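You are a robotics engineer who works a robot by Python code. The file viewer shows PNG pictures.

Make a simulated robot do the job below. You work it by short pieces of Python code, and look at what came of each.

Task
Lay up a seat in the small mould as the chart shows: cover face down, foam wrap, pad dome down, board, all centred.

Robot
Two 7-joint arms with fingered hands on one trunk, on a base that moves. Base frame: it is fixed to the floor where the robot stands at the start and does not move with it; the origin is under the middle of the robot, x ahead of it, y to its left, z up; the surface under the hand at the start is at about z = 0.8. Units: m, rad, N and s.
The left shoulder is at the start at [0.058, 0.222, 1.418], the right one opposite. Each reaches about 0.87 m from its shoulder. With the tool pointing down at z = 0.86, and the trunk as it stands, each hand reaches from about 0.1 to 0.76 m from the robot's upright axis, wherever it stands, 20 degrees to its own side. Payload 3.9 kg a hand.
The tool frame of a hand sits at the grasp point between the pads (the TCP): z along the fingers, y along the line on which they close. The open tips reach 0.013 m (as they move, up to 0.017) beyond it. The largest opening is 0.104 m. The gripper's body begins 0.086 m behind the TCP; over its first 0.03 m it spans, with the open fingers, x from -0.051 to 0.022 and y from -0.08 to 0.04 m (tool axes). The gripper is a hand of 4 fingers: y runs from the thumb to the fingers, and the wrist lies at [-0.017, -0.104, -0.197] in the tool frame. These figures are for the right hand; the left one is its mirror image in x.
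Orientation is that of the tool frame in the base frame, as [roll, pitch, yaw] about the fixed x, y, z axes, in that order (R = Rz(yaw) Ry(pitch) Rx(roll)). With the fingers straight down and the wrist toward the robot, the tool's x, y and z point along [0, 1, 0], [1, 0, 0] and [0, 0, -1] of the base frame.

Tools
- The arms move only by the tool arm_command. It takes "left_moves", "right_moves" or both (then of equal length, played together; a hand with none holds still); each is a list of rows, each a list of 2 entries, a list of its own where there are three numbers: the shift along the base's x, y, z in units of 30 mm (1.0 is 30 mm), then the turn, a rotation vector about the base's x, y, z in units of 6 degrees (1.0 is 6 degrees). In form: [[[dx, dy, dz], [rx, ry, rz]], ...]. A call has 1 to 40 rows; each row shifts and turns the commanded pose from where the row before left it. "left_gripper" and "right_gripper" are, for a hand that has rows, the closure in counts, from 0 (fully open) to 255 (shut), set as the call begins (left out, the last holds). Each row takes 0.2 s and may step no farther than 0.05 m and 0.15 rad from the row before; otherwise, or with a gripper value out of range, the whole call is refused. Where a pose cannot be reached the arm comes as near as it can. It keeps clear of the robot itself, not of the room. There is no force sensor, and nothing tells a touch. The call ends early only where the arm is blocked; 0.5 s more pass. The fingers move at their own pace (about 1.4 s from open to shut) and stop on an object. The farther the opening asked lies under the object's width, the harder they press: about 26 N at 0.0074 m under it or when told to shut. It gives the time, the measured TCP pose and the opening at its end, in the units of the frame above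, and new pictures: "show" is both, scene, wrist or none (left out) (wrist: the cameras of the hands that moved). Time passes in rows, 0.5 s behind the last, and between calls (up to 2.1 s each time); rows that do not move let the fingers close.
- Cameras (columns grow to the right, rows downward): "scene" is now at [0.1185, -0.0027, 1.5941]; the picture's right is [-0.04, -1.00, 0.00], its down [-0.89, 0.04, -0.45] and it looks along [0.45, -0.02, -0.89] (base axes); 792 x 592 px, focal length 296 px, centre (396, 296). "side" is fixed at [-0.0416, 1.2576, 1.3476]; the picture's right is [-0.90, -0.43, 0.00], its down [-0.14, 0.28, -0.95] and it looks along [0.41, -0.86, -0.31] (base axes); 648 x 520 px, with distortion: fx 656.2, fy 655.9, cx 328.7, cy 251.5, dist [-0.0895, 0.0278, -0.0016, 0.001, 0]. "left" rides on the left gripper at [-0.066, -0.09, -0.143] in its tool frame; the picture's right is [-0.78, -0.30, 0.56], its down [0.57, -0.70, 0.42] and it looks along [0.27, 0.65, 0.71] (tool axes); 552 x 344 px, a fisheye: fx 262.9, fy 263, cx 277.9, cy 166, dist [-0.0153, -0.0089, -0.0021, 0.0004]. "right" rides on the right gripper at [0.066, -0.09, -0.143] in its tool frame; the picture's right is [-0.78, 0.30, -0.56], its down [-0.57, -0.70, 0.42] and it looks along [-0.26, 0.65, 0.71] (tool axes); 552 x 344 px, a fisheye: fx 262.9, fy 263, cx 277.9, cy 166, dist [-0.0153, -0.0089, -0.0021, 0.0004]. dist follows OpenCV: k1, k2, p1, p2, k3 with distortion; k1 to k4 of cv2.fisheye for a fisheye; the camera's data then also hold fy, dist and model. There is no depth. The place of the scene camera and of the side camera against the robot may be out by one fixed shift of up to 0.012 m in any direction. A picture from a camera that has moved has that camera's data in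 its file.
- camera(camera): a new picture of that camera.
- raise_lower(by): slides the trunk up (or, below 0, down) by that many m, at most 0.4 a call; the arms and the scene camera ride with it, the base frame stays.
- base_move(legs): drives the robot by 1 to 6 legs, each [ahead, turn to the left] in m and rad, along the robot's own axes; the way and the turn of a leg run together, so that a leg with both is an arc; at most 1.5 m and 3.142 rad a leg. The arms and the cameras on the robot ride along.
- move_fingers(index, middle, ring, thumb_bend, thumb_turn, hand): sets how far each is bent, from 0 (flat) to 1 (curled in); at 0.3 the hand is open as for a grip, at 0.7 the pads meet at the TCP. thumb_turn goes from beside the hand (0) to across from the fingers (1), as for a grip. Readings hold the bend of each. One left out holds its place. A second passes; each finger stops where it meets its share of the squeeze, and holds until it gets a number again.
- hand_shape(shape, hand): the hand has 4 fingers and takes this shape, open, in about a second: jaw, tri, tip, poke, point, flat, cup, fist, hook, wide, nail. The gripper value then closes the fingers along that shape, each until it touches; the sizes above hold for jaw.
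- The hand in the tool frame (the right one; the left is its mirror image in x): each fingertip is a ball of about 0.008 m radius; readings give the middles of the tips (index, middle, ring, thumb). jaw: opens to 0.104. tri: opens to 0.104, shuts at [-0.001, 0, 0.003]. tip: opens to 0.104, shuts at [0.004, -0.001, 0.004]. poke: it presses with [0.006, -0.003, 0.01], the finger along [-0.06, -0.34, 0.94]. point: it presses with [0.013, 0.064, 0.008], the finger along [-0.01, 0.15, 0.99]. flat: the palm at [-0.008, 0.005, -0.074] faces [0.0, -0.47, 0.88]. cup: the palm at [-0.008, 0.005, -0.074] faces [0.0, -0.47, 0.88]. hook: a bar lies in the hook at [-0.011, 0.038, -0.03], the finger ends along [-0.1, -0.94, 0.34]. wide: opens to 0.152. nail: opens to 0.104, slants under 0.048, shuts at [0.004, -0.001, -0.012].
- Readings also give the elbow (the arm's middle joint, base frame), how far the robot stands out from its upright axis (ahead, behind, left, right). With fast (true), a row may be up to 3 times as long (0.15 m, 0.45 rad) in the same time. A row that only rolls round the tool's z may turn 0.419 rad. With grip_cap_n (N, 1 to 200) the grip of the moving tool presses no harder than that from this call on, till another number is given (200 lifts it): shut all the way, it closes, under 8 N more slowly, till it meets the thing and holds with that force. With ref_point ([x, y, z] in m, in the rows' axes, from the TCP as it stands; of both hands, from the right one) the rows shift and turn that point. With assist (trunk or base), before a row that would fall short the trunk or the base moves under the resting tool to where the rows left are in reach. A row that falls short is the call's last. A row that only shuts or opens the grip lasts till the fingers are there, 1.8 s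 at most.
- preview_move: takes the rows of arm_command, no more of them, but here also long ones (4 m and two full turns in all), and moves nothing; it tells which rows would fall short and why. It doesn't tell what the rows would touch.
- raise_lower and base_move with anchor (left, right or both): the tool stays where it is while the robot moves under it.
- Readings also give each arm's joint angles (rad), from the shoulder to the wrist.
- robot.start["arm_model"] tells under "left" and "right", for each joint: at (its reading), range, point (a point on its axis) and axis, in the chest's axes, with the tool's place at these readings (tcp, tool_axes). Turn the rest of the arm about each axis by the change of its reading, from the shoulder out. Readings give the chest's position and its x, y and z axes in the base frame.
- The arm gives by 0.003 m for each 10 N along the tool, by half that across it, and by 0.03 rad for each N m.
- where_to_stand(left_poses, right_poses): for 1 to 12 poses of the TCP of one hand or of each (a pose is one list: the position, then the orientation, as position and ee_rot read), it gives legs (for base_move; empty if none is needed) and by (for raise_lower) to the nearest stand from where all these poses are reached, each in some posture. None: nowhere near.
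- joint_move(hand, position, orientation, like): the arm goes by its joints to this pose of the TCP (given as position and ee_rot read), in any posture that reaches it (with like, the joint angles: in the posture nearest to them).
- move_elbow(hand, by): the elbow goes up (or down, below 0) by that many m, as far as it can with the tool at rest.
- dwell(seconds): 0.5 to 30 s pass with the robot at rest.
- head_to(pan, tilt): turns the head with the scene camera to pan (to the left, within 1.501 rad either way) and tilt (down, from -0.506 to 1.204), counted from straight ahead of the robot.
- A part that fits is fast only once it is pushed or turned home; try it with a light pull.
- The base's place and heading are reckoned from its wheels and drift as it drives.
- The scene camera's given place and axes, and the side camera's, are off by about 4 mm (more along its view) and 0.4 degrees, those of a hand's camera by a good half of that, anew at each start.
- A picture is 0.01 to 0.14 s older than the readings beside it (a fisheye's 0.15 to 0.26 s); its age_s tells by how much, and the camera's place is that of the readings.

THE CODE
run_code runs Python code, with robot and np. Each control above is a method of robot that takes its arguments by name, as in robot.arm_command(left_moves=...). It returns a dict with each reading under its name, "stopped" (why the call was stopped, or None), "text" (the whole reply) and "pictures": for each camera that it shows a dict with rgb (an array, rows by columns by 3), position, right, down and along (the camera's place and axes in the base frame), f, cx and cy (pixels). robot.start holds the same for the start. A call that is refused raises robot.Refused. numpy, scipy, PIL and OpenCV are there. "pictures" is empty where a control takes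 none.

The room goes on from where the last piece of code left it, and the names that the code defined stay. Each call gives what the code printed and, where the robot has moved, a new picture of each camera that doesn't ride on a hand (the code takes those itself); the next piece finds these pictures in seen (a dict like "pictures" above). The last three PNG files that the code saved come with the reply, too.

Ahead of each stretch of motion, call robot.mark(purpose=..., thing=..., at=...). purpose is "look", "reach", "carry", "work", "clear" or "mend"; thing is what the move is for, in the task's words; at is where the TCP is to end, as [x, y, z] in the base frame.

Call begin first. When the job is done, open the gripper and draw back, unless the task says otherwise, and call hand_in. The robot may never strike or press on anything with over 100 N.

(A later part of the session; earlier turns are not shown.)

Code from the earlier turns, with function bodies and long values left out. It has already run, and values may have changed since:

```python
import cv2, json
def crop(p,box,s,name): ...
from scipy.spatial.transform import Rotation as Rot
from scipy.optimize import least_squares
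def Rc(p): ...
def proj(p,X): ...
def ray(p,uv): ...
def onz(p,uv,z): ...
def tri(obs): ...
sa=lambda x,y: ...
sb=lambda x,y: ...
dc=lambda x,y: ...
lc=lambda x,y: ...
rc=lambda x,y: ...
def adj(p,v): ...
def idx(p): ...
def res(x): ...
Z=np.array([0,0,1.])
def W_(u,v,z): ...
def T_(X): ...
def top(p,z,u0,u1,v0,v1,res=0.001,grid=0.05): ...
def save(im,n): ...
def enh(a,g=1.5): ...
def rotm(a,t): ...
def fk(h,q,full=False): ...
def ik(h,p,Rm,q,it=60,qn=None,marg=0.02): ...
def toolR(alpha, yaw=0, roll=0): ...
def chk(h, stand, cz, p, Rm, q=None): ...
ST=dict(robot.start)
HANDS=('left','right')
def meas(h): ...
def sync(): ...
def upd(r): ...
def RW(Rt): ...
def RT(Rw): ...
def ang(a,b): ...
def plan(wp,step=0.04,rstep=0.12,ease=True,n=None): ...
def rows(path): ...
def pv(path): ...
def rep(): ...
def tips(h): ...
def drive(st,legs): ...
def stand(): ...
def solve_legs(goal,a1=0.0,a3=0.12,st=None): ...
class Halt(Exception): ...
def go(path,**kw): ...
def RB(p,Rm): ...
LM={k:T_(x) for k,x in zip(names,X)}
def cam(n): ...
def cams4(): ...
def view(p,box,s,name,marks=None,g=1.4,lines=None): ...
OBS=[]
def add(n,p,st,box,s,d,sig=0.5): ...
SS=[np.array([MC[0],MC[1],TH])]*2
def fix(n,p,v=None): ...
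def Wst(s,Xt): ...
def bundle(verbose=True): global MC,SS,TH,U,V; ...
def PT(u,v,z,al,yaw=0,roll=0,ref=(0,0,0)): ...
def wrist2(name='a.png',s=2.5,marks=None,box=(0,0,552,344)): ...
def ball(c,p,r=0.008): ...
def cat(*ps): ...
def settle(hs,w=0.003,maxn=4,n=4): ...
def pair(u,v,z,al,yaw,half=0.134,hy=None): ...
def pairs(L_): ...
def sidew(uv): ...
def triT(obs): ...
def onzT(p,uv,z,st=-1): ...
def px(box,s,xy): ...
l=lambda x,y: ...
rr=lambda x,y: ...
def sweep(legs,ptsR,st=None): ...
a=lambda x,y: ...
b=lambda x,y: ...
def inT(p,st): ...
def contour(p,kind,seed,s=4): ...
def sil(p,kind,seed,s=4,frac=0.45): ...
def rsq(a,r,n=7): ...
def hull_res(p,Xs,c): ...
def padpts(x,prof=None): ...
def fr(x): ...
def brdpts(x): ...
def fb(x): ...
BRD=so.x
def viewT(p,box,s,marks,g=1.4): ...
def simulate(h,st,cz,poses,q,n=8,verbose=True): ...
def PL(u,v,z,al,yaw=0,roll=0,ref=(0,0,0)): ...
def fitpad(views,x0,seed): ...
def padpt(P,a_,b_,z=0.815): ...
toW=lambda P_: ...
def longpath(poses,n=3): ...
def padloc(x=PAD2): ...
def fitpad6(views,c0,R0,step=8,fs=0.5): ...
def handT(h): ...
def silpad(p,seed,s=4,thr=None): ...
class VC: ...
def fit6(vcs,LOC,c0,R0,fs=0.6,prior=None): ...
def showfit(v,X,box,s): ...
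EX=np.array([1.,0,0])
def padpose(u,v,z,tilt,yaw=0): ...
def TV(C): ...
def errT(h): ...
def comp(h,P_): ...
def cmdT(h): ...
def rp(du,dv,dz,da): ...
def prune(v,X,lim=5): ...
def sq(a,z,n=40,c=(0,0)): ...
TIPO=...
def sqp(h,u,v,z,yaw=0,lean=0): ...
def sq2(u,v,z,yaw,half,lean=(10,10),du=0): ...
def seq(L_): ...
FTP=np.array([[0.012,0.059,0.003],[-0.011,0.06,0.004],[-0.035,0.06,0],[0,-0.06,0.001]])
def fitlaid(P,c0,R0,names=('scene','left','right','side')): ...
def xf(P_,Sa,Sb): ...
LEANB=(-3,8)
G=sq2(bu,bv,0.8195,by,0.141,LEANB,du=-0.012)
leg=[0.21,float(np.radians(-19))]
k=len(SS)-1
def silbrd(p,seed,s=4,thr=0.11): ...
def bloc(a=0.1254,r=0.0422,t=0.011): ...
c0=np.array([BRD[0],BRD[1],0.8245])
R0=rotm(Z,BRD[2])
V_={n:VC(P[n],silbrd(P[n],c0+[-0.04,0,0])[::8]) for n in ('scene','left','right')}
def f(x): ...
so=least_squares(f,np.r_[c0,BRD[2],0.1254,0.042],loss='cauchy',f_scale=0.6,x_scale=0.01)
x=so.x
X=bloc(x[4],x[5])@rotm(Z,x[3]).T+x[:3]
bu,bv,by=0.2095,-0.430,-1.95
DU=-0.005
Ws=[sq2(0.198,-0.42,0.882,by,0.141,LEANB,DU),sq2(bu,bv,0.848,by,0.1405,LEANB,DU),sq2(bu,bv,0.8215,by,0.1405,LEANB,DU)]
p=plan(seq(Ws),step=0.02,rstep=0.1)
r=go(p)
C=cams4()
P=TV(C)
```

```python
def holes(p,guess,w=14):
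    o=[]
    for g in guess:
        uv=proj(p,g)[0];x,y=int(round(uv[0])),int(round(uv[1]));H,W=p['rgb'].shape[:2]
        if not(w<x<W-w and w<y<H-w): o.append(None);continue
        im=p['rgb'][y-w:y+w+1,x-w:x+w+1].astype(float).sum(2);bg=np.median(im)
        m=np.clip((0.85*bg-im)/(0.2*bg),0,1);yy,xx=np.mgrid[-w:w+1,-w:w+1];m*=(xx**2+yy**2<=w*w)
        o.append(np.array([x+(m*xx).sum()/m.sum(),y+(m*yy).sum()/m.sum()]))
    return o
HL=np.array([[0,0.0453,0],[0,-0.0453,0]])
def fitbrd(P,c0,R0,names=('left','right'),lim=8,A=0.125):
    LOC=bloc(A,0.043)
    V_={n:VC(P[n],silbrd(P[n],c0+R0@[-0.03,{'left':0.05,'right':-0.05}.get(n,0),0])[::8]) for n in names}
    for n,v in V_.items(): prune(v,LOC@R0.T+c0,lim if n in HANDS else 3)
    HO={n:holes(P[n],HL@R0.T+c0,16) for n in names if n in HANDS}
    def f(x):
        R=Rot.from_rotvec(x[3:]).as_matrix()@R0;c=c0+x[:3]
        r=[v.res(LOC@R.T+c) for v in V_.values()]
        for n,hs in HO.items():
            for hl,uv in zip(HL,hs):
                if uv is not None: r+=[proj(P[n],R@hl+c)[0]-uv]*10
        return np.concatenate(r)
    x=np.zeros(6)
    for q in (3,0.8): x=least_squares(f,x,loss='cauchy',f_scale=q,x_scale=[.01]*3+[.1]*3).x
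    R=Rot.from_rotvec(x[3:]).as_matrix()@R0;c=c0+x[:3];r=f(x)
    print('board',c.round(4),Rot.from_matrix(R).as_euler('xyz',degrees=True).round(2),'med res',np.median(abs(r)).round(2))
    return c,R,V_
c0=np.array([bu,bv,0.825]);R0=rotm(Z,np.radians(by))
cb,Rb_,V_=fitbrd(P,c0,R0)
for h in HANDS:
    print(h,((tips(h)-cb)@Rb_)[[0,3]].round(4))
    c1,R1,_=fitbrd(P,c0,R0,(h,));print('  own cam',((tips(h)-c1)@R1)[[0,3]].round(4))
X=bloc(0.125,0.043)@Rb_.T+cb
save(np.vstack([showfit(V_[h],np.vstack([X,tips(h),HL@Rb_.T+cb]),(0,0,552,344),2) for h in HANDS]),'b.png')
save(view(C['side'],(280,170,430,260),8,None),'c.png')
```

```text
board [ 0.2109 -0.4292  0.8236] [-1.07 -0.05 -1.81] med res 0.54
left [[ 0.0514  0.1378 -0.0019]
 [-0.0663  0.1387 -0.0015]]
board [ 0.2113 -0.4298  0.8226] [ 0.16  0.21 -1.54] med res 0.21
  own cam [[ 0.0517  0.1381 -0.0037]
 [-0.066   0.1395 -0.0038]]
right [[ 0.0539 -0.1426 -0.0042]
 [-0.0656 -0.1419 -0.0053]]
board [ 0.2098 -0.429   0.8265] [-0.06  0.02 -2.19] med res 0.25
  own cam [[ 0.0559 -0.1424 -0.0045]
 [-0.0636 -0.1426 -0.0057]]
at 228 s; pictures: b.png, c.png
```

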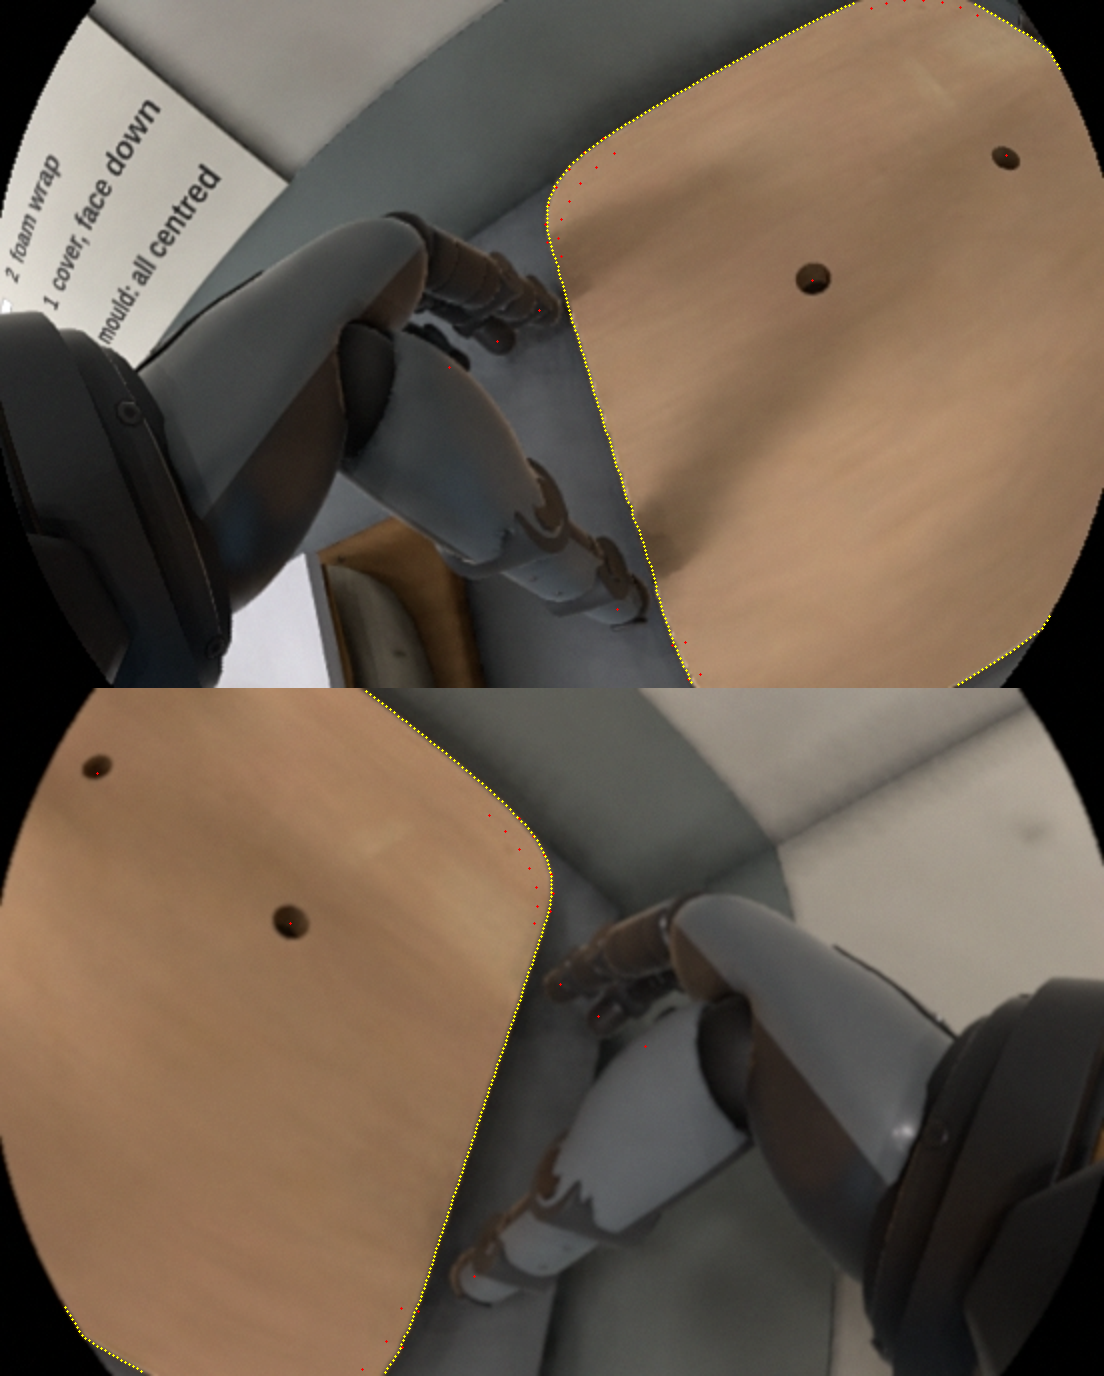

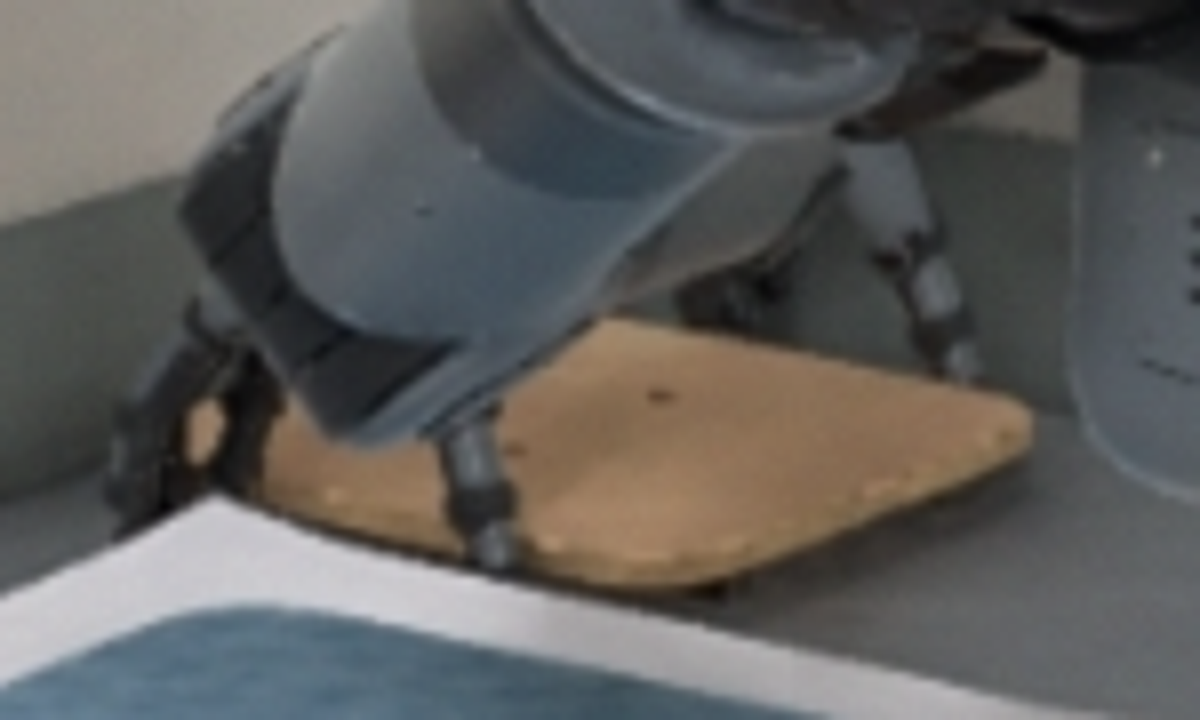

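```python
def bpose(u,v,z,yaw,hf,dzl=0.0):
    o=sq2(u,v,z,yaw,hf,LEANB,DU);o['left']=(o['left'][0]+[0,0,dzl],o['left'][1]);return o
HF=0.1278
Ls=[bpose(bu,bv+dv,z,by,hf,-0.001) for dv,z,hf in [(0.001,0.820,0.1375),(0.0018,0.8195,0.1338),(0.0018,0.8195,0.131),(0.0018,0.8195,0.129),(0.0018,0.8195,HF),(0.0018,0.822,HF),(0.002,0.828,HF),(0.003,0.836,HF),(0.004,0.842,HF)]]
pa=seq(Ls)
robot.mark(purpose='carry',thing='board',at=[float(x) for x in pa['right'][-1][0]])
r=go(pa)
print(tips('left').round(4),tips('right').round(4),ST['left_bend'],ST['right_bend'],ST['left_fingertips'],ST['right_fingertips'])
C=cams4();P=TV(C)
save(np.vstack([view(C[h],(0,0,552,344),2,None) for h in HANDS]),'b.png')
save(view(C['side'],(280,170,430,260),8,None),'c.png')
c0=np.array([bu,bv+0.002,0.846])
cb,Rb_,V_=fitbrd(P,c0,R0,lim=12)
for h in HANDS:
    c1,R1,_=fitbrd(P,cb,Rb_,(h,));print(h,'own cam',((tips(h)-c1)@R1)[[0,3]].round(4))
```

```text
left T [ 0.2107 -0.2919  0.8423] err mm [ 1.8  0.3 -0.4] rot [0.003 0.001 0.001] w 0.1041 q [ 1.06  0.05 -1.03  0.96  0.28 -1.36  1.49] elb [-0.06  0.04  1.04]
right T [ 0.2004 -0.5605  0.8442] err mm [ 0.5 -1.3 -0.6] rot [ 0.002  0.001 -0.001] w 0.0941 q [ 0.89  0.8  -0.87  1.09  0.88 -0.82  0.28] elb [-0.25 -0.47  1.08]
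t 231.1 chest [0.1912, 0.1437, 1.1743] base [0.1921, 0.1415, -0.48]
[[ 0.2704 -0.2992  0.8401]
 [ 0.2693 -0.2774  0.8385]
 [ 0.2687 -0.2531  0.8413]
 [ 0.1505 -0.2956  0.8409]] [[ 0.2603 -0.5565  0.8406]
 [ 0.2579 -0.5792  0.8435]
 [ 0.2545 -0.6034  0.8497]
 [ 0.1405 -0.5524  0.8413]] [0.3, 0.3, 0.3, 0.3, 0.98] [0.31, 0.3, 0.3, 0.35, 0.98] [[-0.011, 0.059, 0.0034], [0.0109, 0.0593, 0.0039], [0.035, 0.0604, -0.0001], [0.0003, -0.0604, 0.0007]] [[0.0125, 0.0588, 0.0037], [-0.0105, 0.0595, 0.0039], [-0.0355, 0.0595, 0.001], [0.0003, -0.0605, 0.0011]]
code87:8: RuntimeWarning: invalid value encountered in scalar divide
  o.append(np.array([x+(m*xx).sum()/m.sum(),y+(m*yy).sum()/m.sum()]))
Traceback (most recent call last):
  File "code88", line 13, in <module>
    cb,Rb_,V_=fitbrd(P,c0,R0,lim=12)
              ~~~~~~^^^^^^^^^^^^^^^^
  File "code87", line 24, in fitbrd
    for q in (3,0.8): x=least_squares(f,x,loss='cauchy',f_scale=q,x_scale=[.01]*3+[.1]*3).x
                        ~~~~~~~~~~~~~^^^^^^^^^^^^^^^^^^^^^^^^^^^^^^^^^^^^^^^^^^^^^^^^^^^^
ValueError: Residuals are not finite in the initial point.
at 232 s; pictures: scene, side, b.png, c.png
```

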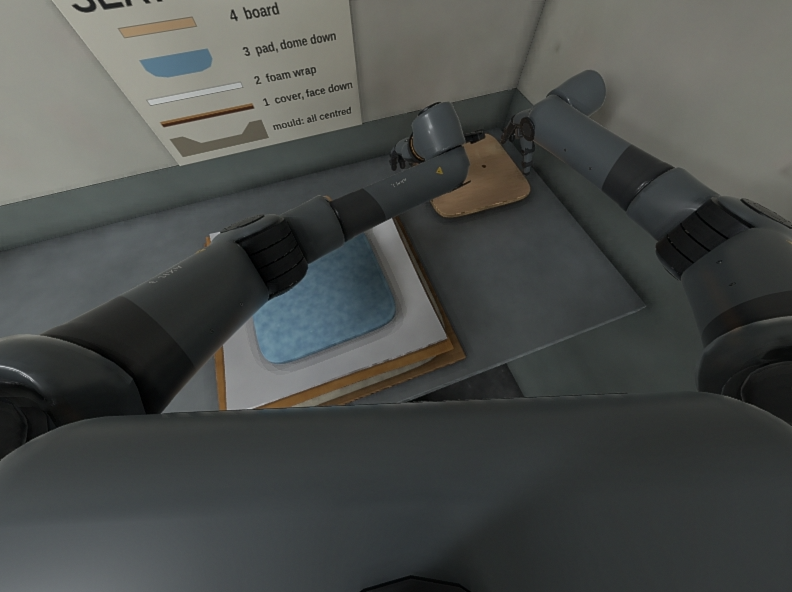

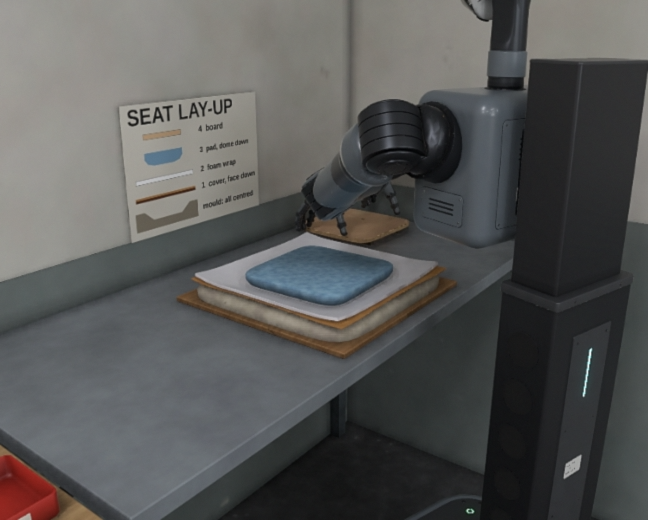

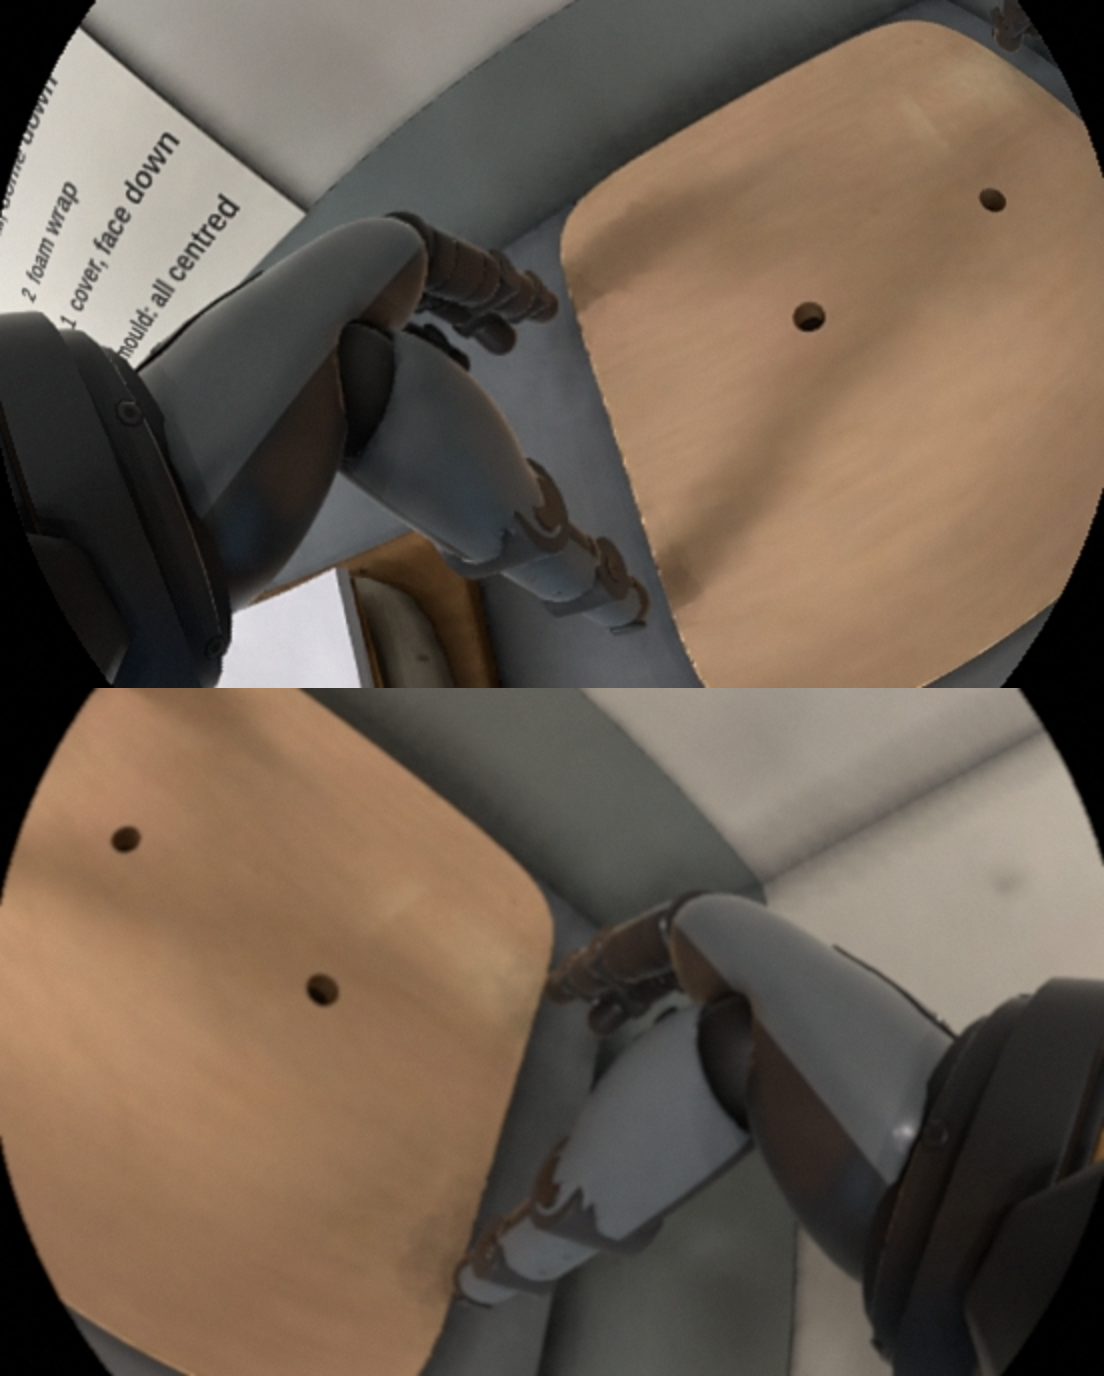

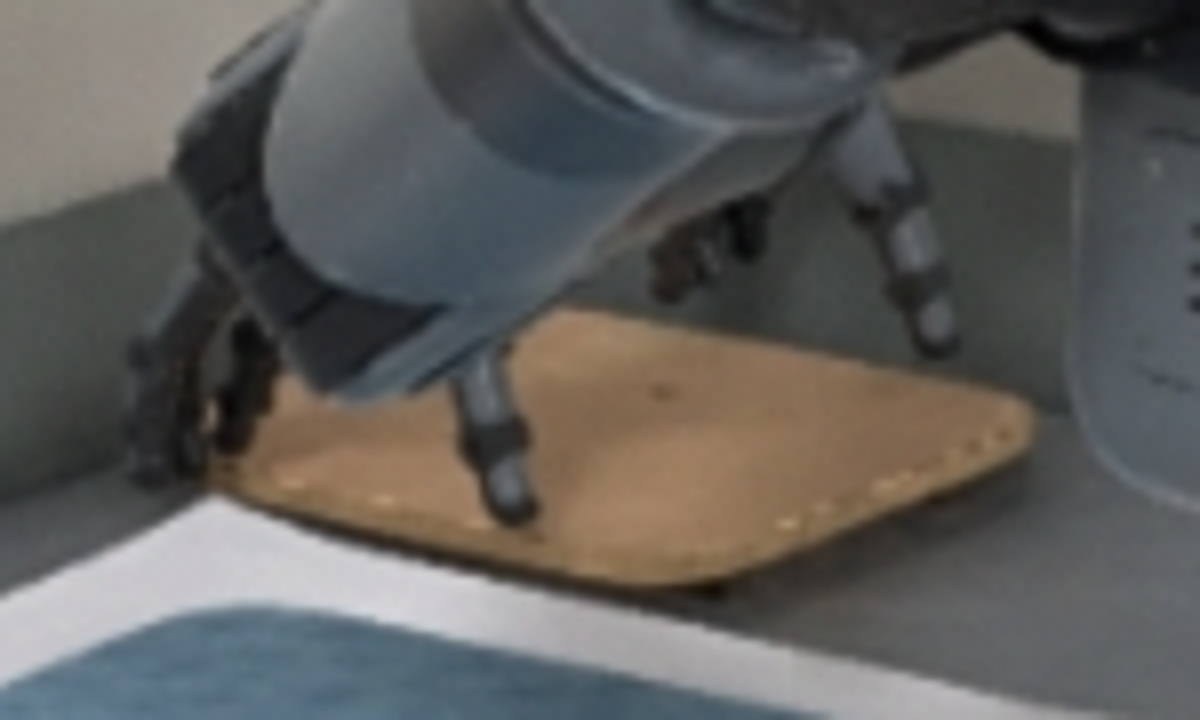

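```python
c0=np.array([0.2105,-0.4295,0.8245])
cb,Rb_,V_=fitbrd(P,c0,R0,lim=10)
for h in HANDS:
    c1,R1,_=fitbrd(P,c0,R0,(h,));print(h,'own cam',((tips(h)-c1)@R1)[[0,3]].round(4))
save(view(C['side'],(300,195,420,255),10,None,g=2.2),'c.png')
save(np.vstack([view(C['left'],(200,90,380,344),3.5,None,g=2),]),'a.png')
save(np.vstack([view(C['right'],(190,90,370,344),3.5,None,g=2),]),'b.png')
print(robot.start['text'][:3000])
```

```text
board [ 0.2103 -0.432   0.8256] [-0.61  0.19 -1.6 ] med res 0.68
board [ 0.2106 -0.4321  0.8245] [ 0.34  0.37 -1.16] med res 0.21
left own cam [[ 0.057   0.1342  0.0151]
 [-0.063   0.1353  0.0152]]
board [ 0.2104 -0.4329  0.8263] [ 0.06 -0.2  -1.91] med res 0.3
right own cam [[ 0.054  -0.1219  0.0142]
 [-0.0659 -0.1218  0.0153]]
time_s: 0.0
left_position: [0.3704, 0.3016, 1.0635]
left_ee_rot: [3.141, 0.0, 1.57]
left_grip_width: 0.1035
left_shape: jaw
left_bend: [0.3, 0.3, 0.3, 0.3, 0.98]
left_fingertips: [[-0.0119, 0.0579, 0.0032], [0.0113, 0.0604, 0.004], [0.035, 0.06, 0.0004], [-0.0002, -0.0597, 0.0007]]
left_joint angles: [-0.609, 0.606, -0.091, 2.508, 0.248, -1.154, 0.41]
left_elbow: [-0.0764, 0.3754, 1.2085]
right_position: [0.5051, -0.4498, 1.0392]
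right_ee_rot: [-3.141, 0.001, 1.571]
right_grip_width: 0.1035
right_shape: jaw
right_bend: [0.3, 0.3, 0.3, 0.3, 0.98]
right_fingertips: [[0.0124, 0.0587, 0.0031], [-0.0109, 0.0602, 0.0037], [-0.0352, 0.0591, -0.0002], [0.0001, -0.0601, 0.0024]]
right_joint angles: [-0.058, 0.414, 0.276, 1.883, 0.527, -1.272, -0.136]
right_elbow: [0.0805, -0.3475, 1.1508]
trunk travel left (down, up): [-0.867, 0.073]
robot x, y, heading: [-0.0001, 0.0005, -0.0]
stands out: [0.582, 0.235, 0.448, 0.504]
chest position: [0.0006, -0.0009, 1.4134]
chest axes: [[1.0, 0.0, -0.0001], [0.0, 1.0, 0.0], [0.0001, 0.0, 1.0]]
head pan, tilt: [-0.038, 1.108]
at 232 s; pictures: c.png, a.png, b.png
```

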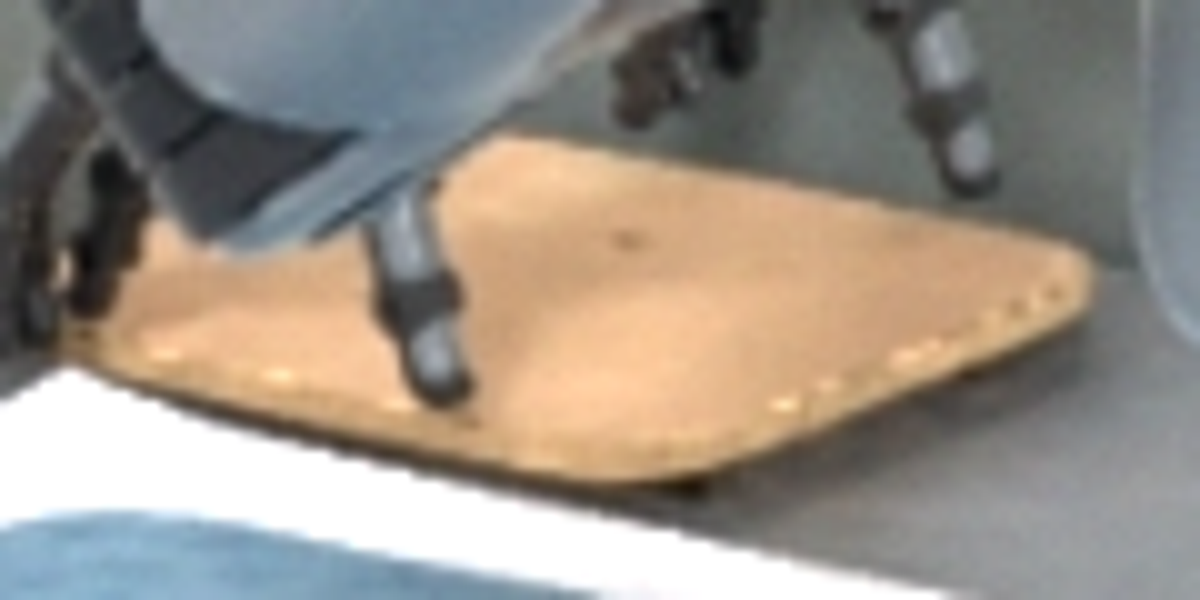

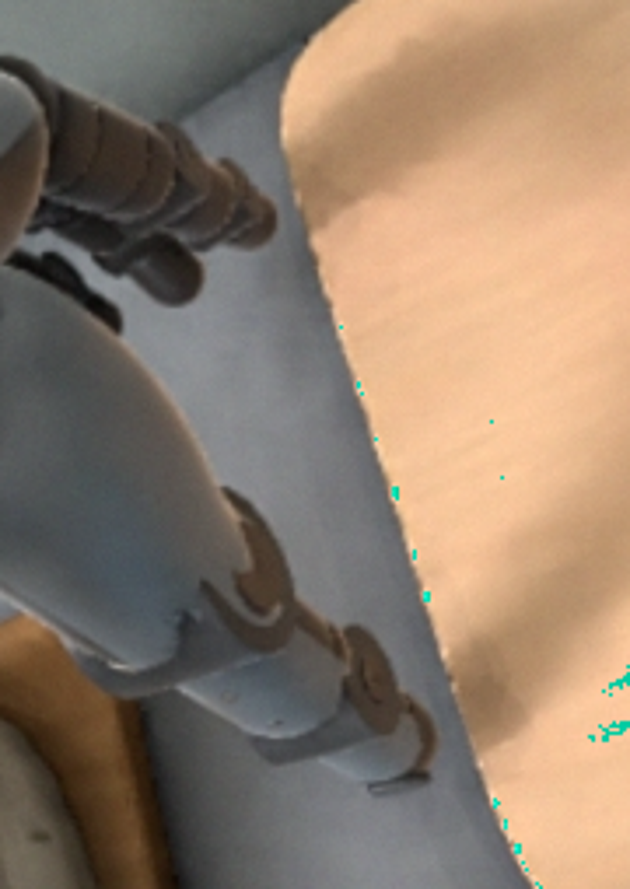

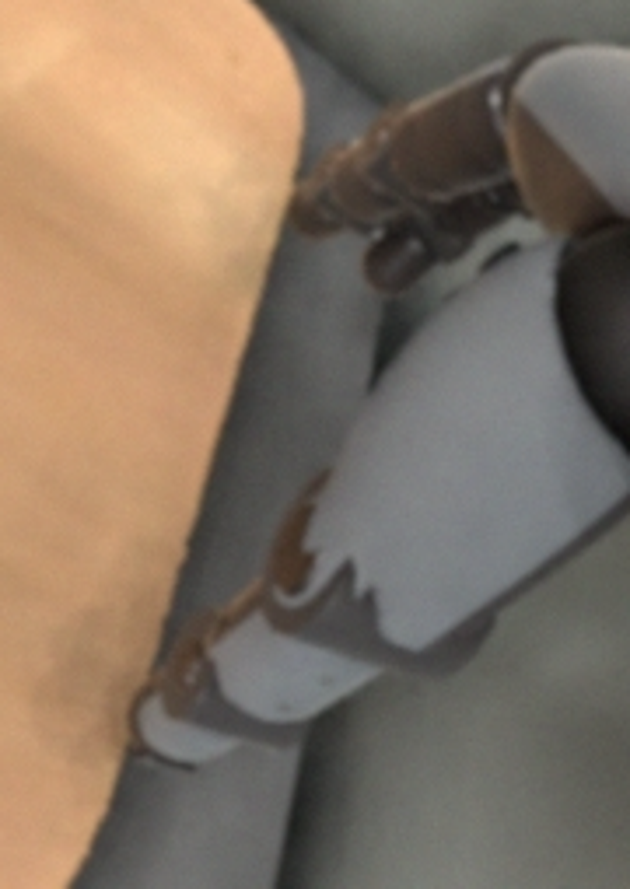

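```python
bu,bv,by=0.2104,-0.4325,-1.55
def rB(u,v,z,yaw,tau):
    """right hand, finger pads facing +v; mid of index/middle tip centres at (u,v,z)"""
    i,m=np.array([0.012,0.059,0.0032]),np.array([-0.011,0.060,0.004])
    R_=toolR(90-tau,90,180);a=R_@(i-m);a/=np.linalg.norm(a)
    ax=np.cross(a,EX);R_=Rot.from_rotvec(ax/np.linalg.norm(ax)*np.arcsin(np.linalg.norm(ax))).as_matrix()@R_
    R_=rotm(Z,np.radians(yaw))@R_
    return (np.array([u,v,z])-R_@((i+m)/2),R_)
def b2(u,v,zl,zr,yaw,hl,hr,beta=16,tau=27,dul=-0.003,dur=0.002):
    Rz_=rotm(Z,np.radians(yaw));l=Rz_@[dul,hl,0];r_=Rz_@[dur,-hr,0]
    return {'left':sqp('left',u+l[0],v+l[1],zl,yaw,-beta),'right':rB(u+r_[0],v+r_[1],zr,yaw,tau)}
G=b2(bu,bv,0.8095,0.812,by,0.14,0.14)
p_,R_=G['right'];print((FTP@R_.T+p_).round(4))
for nm,t in [('wrist',(-0.017,-0.104,-0.197)),('cam',(0.066,-0.09,-0.143)),('pip',(-0.01,0.075,-0.04)),('knuckle',(-0.01,0.055,-0.09))]: print(nm,(p_+R_@t).round(3))
Sn=stand();cz=ST['chest position'][2]
for lg in ([0,0],[0.035,0.2],[0.05,0.12],[0.06,0.1],[0.07,0.05],[0.08,0.0]):
    S=drive(Sn,[lg]);Rb=rotm(Z,np.radians(S[2]));print(lg,S.round(3))
    for h in HANDS:
        q=np.array(ST[h+'_joint angles']);p0,R0_=handT(h);rv=Rot.from_matrix(G[h][1]@R0_.T).as_rotvec()
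        for f_ in np.linspace(0,1,7):
            pp=p0+(G[h][0]-p0)*f_;RR=Rot.from_rotvec(rv*f_).as_matrix()@R0_
            q,e,PP=ik(h,Rb.T@(pp-np.array([S[0],S[1],cz])),Rb.T@RR,q,it=40,qn=q.copy())
            if f_==0: e0=(Rb@PP[3]+[S[0],S[1],cz]).round(2)
        print('  ',h,q.round(2),round(e,4),'elbow',e0,(Rb@PP[3]+[S[0],S[1],cz]).round(2),'sw',np.linalg.norm(PP[5]-PP[1]).round(3))
```

```text
[[ 0.2201 -0.5729  0.8122]
 [ 0.1971 -0.5722  0.812 ]
 [ 0.1732 -0.5728  0.8168]
 [ 0.2162 -0.4674  0.8685]]
wrist [ 0.207 -0.518  1.065]
cam [ 0.287 -0.51   1.007]
pip [ 0.198 -0.606  0.844]
knuckle [ 0.201 -0.611  0.898]
[0, 0] [ -0.421  -0.014 -17.846]
   left [ 0.95  0.21 -1.11  1.15  0.3  -1.16  1.69] 0.0 elbow [-0.05  0.04  1.05] [-0.04  0.09  1.02] sw 0.574
   right [ 1.35  0.48 -1.51  0.44  1.57 -1.35  1.54] 0.0319 elbow [-0.25 -0.47  1.07] [-0.15 -0.37  1.14] sw 0.643
[0.035, 0.2] [-0.387 -0.021 -6.387]
   left [ 1.11  0.02 -1.34  1.05  0.42 -1.09  1.77] 0.0 elbow [-0.05  0.04  1.07] [-0.04  0.09  1.04] sw 0.59
   right [ 0.96  0.96 -0.95  1.03  1.19 -1.51  1.73] 0.0 elbow [-0.25 -0.52  1.1 ] [-0.14 -0.46  1.11] sw 0.607
[0.05, 0.12] [ -0.372  -0.026 -10.97 ]
   left [ 0.97  0.14 -1.23  1.24  0.29 -1.21  1.76] 0.0 elbow [-0.02  0.05  1.04] [-0.02  0.1   1.02] sw 0.561
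   right [ 1.01  0.88 -0.99  1.03  1.17 -1.52  1.74] 0.0 elbow [-0.26 -0.52  1.08] [-0.14 -0.47  1.11] sw 0.606
[0.06, 0.1] [ -0.363  -0.029 -12.116]
   left [ 0.92  0.17 -1.2   1.31  0.25 -1.25  1.76] 0.0 elbow [-0.01  0.06  1.03] [-0.01  0.11  1.01] sw 0.549
   right [ 1.    0.89 -1.    1.09  1.18 -1.52  1.77] 0.0 elbow [-0.26 -0.53  1.08] [-0.14 -0.48  1.11] sw 0.6
[0.07, 0.05] [ -0.354  -0.034 -14.981]
   left [ 0.83  0.23 -1.14  1.41  0.18 -1.3   1.74] 0.0 elbow [0.01 0.06 1.02] [-0.    0.11  0.99] sw 0.53
   right [ 1.03  0.83 -1.02  1.09  1.17 -1.53  1.78] 0.0 elbow [-0.26 -0.53  1.07] [-0.14 -0.48  1.11] sw 0.6
[0.08, 0.0] [ -0.345  -0.038 -17.846]
   left [ 0.74  0.27 -1.07  1.5   0.12 -1.35  1.73] 0.0 elbow [0.02 0.07 1.  ] [0.01 0.11 0.98] sw 0.512
   right [ 1.06  0.78 -1.04  1.09  1.16 -1.54  1.79] 0.0 elbow [-0.26 -0.53  1.07] [-0.14 -0.48  1.1 ] sw 0.6
at 232 s; pictures: none, as the robot has not moved
```

```python
robot.mark(purpose='mend',thing='board (grip anew under its edges)',at=[float(x) for x in toW(G['right'])[0]])
before={h:meas(h) for h in HANDS}
r=upd(robot.base_move(legs=[[0.047,0.11]],anchor='both'));print(r.get('stopped'));sync();rep();print(stand(),ST['stands out'])
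for h in HANDS: print(h,(meas(h)[0]-before[h][0]).round(4))
r=upd(robot.move_fingers(middle=0.0,ring=0.0,hand='left'));print(ST['left_bend'],ST['left_fingertips']);rep()
C=cams4();P=TV(C)
save(view(C['scene'],(200,20,700,380),2.6,None),'a.png')
save(np.vstack([view(C[h],(0,0,552,344),2,None) for h in HANDS]),'b.png')
```

```text
None
left T [ 0.2077 -0.2929  0.8409] err mm [0. 0. 0.] rot [0. 0. 0.] w 0.1041 q [ 1.02 -0.05 -1.09  1.05  0.22 -1.42  1.52] elb [-0.04  0.05  1.03]
right T [ 0.1986 -0.5607  0.8451] err mm [0. 0. 0.] rot [0. 0. 0.] w 0.0941 q [ 0.58  1.12 -0.75  1.5   0.82 -0.82  0.48] elb [-0.26 -0.52  1.08]
t 234.1 chest [0.2331, 0.123, 1.178] base [0.2348, 0.1277, -0.371]
[ -0.3763  -0.0202 -11.6007] [0.749, 0.243, 0.296, 0.531]
left [-0.0032 -0.0005 -0.0014]
right [-0.0018  0.0001  0.0009]
[0.3, 0.07, 0.0, 0.32, 0.98] [[-0.011, 0.059, 0.0034], [0.0109, 0.0972, -0.0132], [0.0389, 0.0967, -0.0243], [0.0003, -0.0604, 0.0007]]
left T [ 0.2078 -0.2931  0.8406] err mm [ 0.1 -0.2 -0.3] rot [0. 0. 0.] w 0.1056 q [ 1.02 -0.05 -1.09  1.04  0.22 -1.41  1.52] elb [-0.04  0.05  1.03]
right T [ 0.1987 -0.5609  0.845 ] err mm [ 0.1 -0.2 -0.1] rot [0. 0. 0.] w 0.0941 q [ 0.58  1.12 -0.75  1.5   0.82 -0.82  0.48] elb [-0.26 -0.52  1.08]
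t 235.6 chest [0.2331, 0.123, 1.178] base [0.2348, 0.1278, -0.371]
at 236 s; pictures: scene, side, a.png, b.png
```

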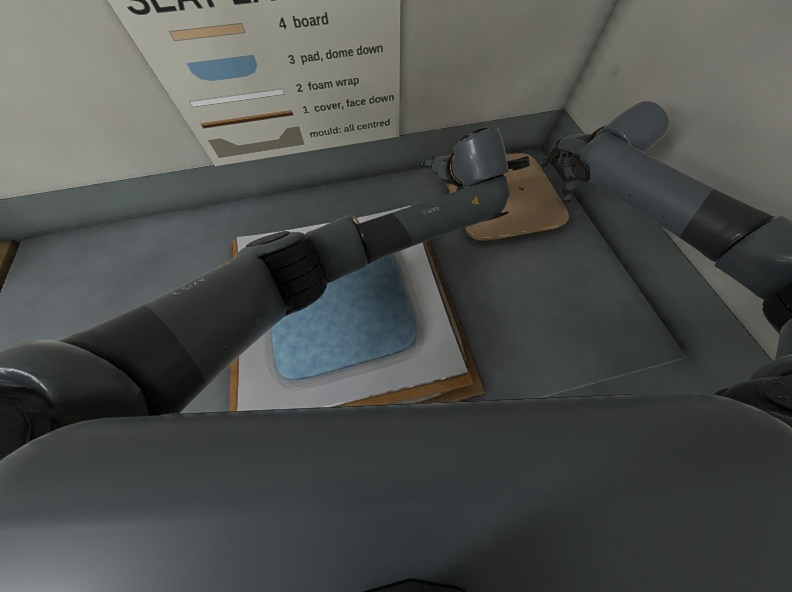

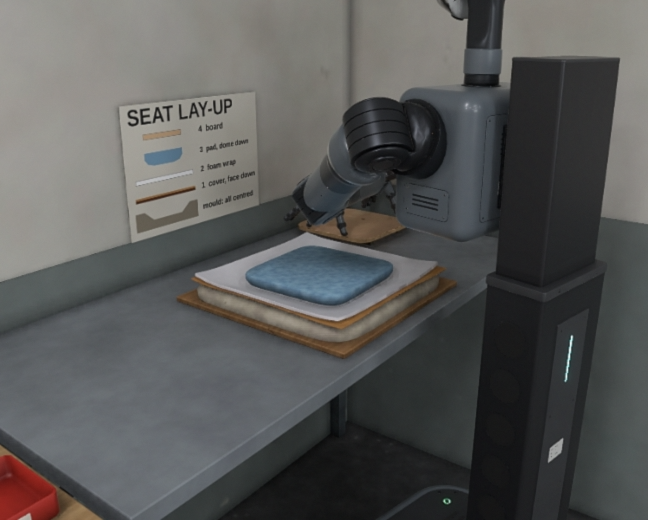

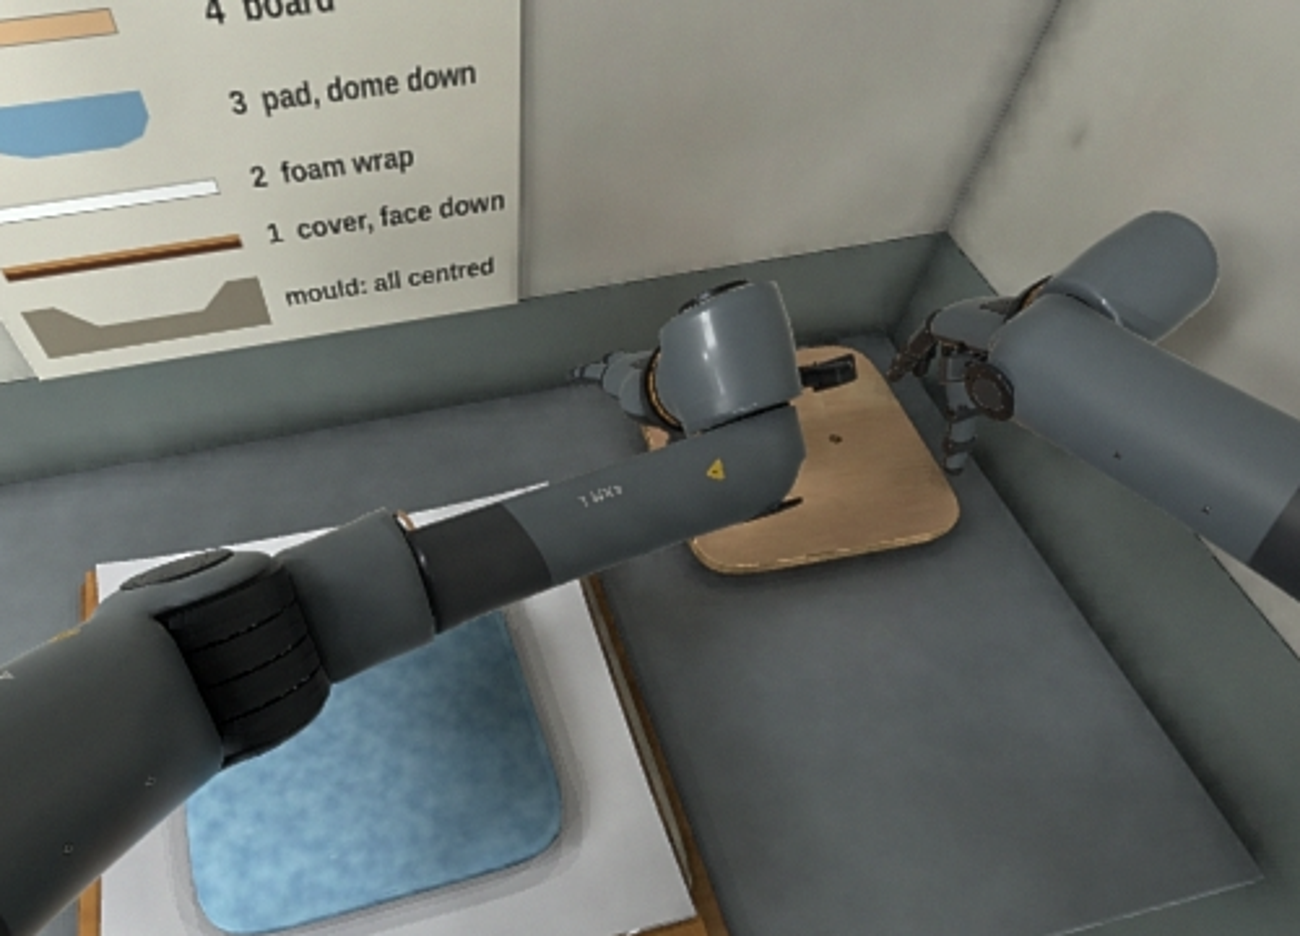

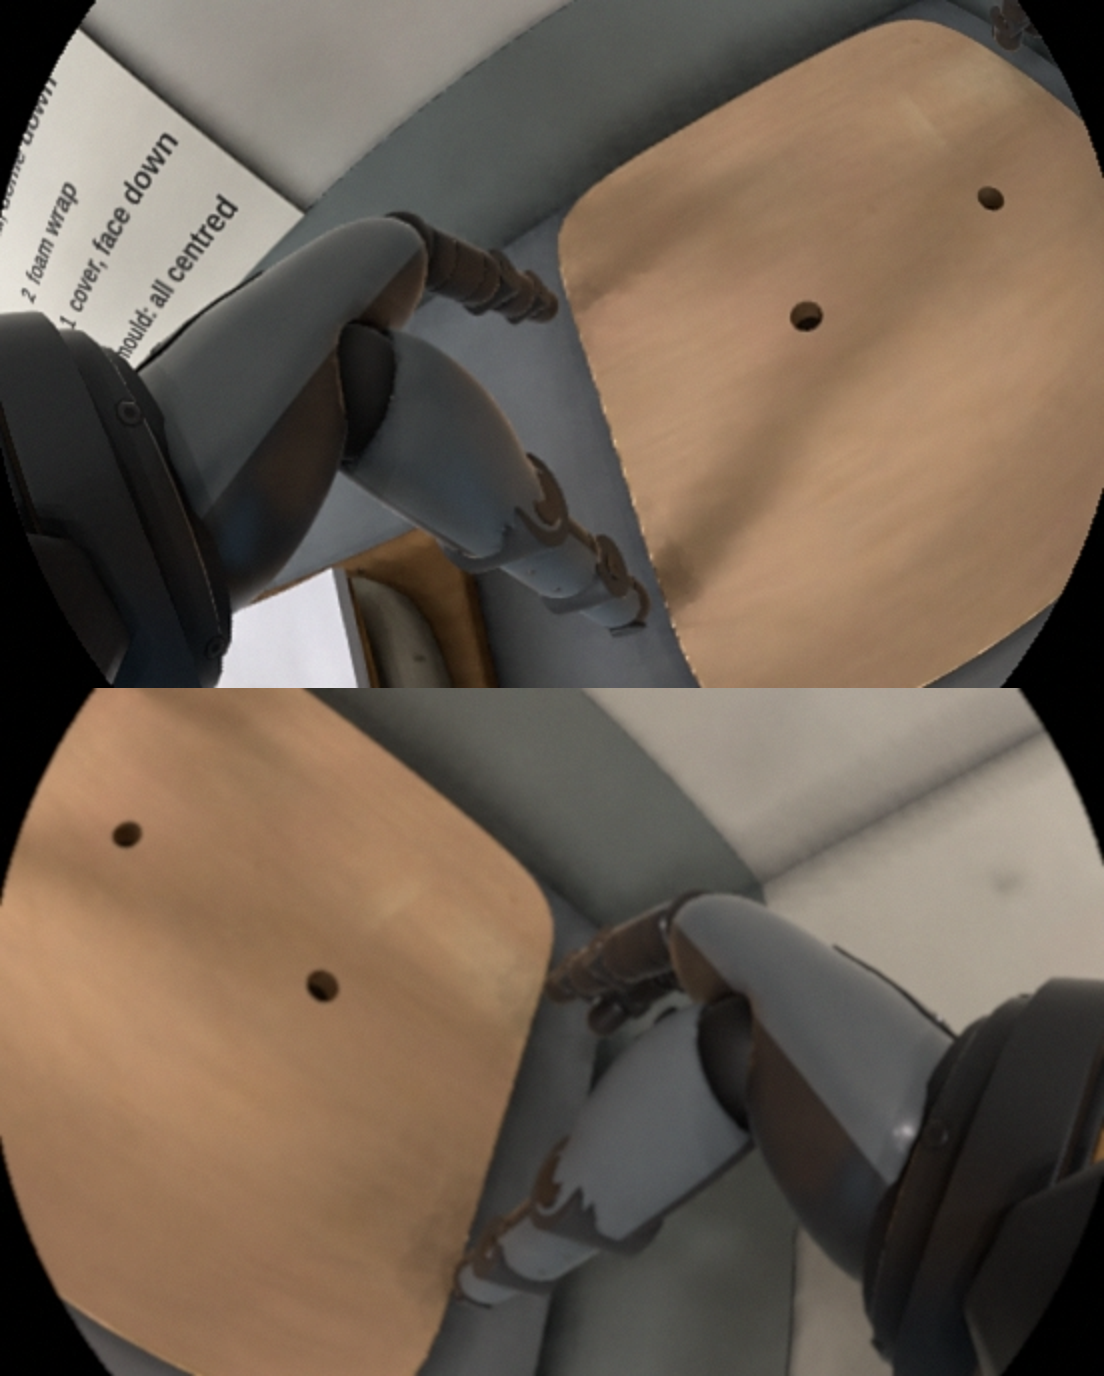

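```python
c0=np.array([bu,bv,0.825]);R0=rotm(Z,np.radians(by))
cb,Rb_,V_=fitbrd(P,c0,R0,lim=10)
OWN={}
for h in HANDS:
    c1,R1,_=fitbrd(P,c0,R0,(h,));OWN[h]=(c1,R1);print(h,'own cam',((tips(h)-c1)@R1)[[0,3]].round(4))
bu,bv=cb[0],cb[1];by=np.mean([Rot.from_matrix(OWN[h][1]).as_euler('xyz',degrees=True)[2] for h in HANDS]);print(bu,bv,by)
TIPO['left']=(np.array([-0.011,0.059,0.0034]),np.array([0.0003,-0.0604,0.0007]))
BE=18
G=b2(bu,bv,0.8135,0.8155,by,0.141,0.141,BE)
G1=b2(bu,bv,0.838,0.840,by,0.141,0.140,BE)
def halfway(a,b,f,dp): 
    return (a[0]+(b[0]-a[0])*f+np.array(dp),Rot.from_rotvec(Rot.from_matrix(b[1]@a[1].T).as_rotvec()*f).as_matrix()@a[1])
Gm={'left':halfway(cmdT('left'),G1['left'],0.55,[0,0.002,0.004]),'right':halfway(cmdT('right'),G1['right'],0.5,[-0.004,0.022,0.01])}
p=plan(seq([Gm,G1,G]),step=0.014,rstep=0.12)
pv(p)
HB=np.array([[x,y,z] for x in(-0.051,0.02) for y,z in((0.075,-0.04),(0.055,-0.09),(0.068,0.005))]+[[-0.017,-0.104,-0.197],[-0.021,-0.13,-0.245]])
RAD=np.r_[np.zeros(6),0.045,0.04]
for q,ql in list(zip(p['right'],p['left'])):
    pt,Rt=T_(q[0]),RT(q[1]);X=HB@Rt.T+pt;T4=FTP@Rt.T+pt
    TL=np.array(ST['left_fingertips'])@RT(ql[1]).T+T_(ql[0])
    print('min v',(X[:,1]-RAD).min().round(3),'tips v',T4[:,1].round(3),'z',T4[:,2].round(3),'| L v',TL[:,1].round(3),'z',TL[:,2].round(3))
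```

```text
board [ 0.2103 -0.4332  0.824 ] [-0.11  0.03 -1.56] med res 0.52
board [ 0.2108 -0.4336  0.824 ] [ 0.28  0.39 -1.31] med res 0.23
left own cam [[ 0.0535  0.1344  0.0144]
 [-0.0664  0.1357  0.0139]]
board [ 0.2091 -0.4325  0.8257] [-0.02 -0.18 -1.81] med res 0.27
right own cam [[ 0.0535 -0.1227  0.0154]
 [-0.0664 -0.1225  0.0166]]
0.21032445783514667 -0.43324053202607027 -1.5595123847188526
17 rows: every row is in reach
left fingertips at the last pose, as now bent (base frame): [[0.828, -0.252, 0.814], [0.878, -0.228, 0.829], [0.871, -0.199, 0.824], [0.71, -0.228, 0.813]]
right fingertips at the last pose, as now bent (base frame): [[0.73, -0.52, 0.815], [0.707, -0.514, 0.815], [0.684, -0.511, 0.819], [0.744, -0.415, 0.871]]
min v -0.619 tips v [-0.555 -0.578 -0.601 -0.545] z [0.844 0.846 0.853 0.846] | L v [-0.3   -0.275 -0.246 -0.296] z [0.839 0.855 0.864 0.84 ]
min v -0.616 tips v [-0.553 -0.575 -0.598 -0.531] z [0.847 0.849 0.855 0.852] | L v [-0.299 -0.273 -0.244 -0.295] z [0.84  0.855 0.864 0.841]
min v -0.612 tips v [-0.55  -0.572 -0.594 -0.517] z [0.85  0.851 0.857 0.857] | L v [-0.298 -0.272 -0.243 -0.294] z [0.841 0.856 0.864 0.841]
min v -0.612 tips v [-0.549 -0.57  -0.591 -0.504] z [0.852 0.852 0.858 0.863] | L v [-0.297 -0.271 -0.242 -0.293] z [0.841 0.856 0.863 0.842]
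min v -0.611 tips v [-0.549 -0.569 -0.589 -0.493] z [0.854 0.853 0.858 0.868] | L v [-0.296 -0.27  -0.24  -0.292] z [0.842 0.855 0.862 0.842]
min v -0.612 tips v [-0.55  -0.568 -0.587 -0.484] z [0.854 0.853 0.858 0.873] | L v [-0.295 -0.269 -0.239 -0.292] z [0.842 0.855 0.862 0.842]
min v -0.613 tips v [-0.553 -0.57  -0.587 -0.477] z [0.854 0.853 0.857 0.877] | L v [-0.295 -0.268 -0.238 -0.291] z [0.842 0.855 0.86  0.843]
min v -0.616 tips v [-0.558 -0.572 -0.587 -0.472] z [0.852 0.851 0.854 0.88 ] | L v [-0.295 -0.267 -0.238 -0.291] z [0.842 0.854 0.859 0.843]
min v -0.617 tips v [-0.562 -0.574 -0.587 -0.469] z [0.85  0.848 0.852 0.884] | L v [-0.295 -0.267 -0.237 -0.291] z [0.842 0.854 0.858 0.843]
min v -0.616 tips v [-0.566 -0.575 -0.585 -0.466] z [0.847 0.846 0.85  0.887] | L v [-0.294 -0.266 -0.237 -0.291] z [0.842 0.853 0.857 0.842]
min v -0.614 tips v [-0.569 -0.575 -0.583 -0.465] z [0.845 0.844 0.848 0.89 ] | L v [-0.294 -0.266 -0.236 -0.291] z [0.842 0.852 0.855 0.842]
min v -0.612 tips v [-0.571 -0.575 -0.579 -0.465] z [0.843 0.842 0.846 0.893] | L v [-0.294 -0.266 -0.236 -0.291] z [0.841 0.851 0.853 0.841]
min v -0.611 tips v [-0.573 -0.574 -0.576 -0.466] z [0.842 0.841 0.846 0.895] | L v [-0.294 -0.265 -0.236 -0.291] z [0.84  0.849 0.852 0.84 ]
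min v -0.612 tips v [-0.573 -0.573 -0.574 -0.468] z [0.841 0.84  0.845 0.896] | L v [-0.294 -0.265 -0.235 -0.291] z [0.839 0.848 0.85  0.839]
min v -0.613 tips v [-0.574 -0.573 -0.573 -0.468] z [0.838 0.838 0.843 0.895] | L v [-0.294 -0.265 -0.235 -0.291] z [0.836 0.844 0.846 0.836]
min v -0.614 tips v [-0.574 -0.574 -0.574 -0.469] z [0.823 0.823 0.828 0.88 ] | L v [-0.294 -0.265 -0.235 -0.291] z [0.821 0.83  0.832 0.821]
min v -0.614 tips v [-0.575 -0.574 -0.575 -0.469] z [0.816 0.815 0.82  0.872] | L v [-0.294 -0.265 -0.235 -0.291] z [0.814 0.822 0.824 0.814]
at 238 s; pictures: scene, side
```

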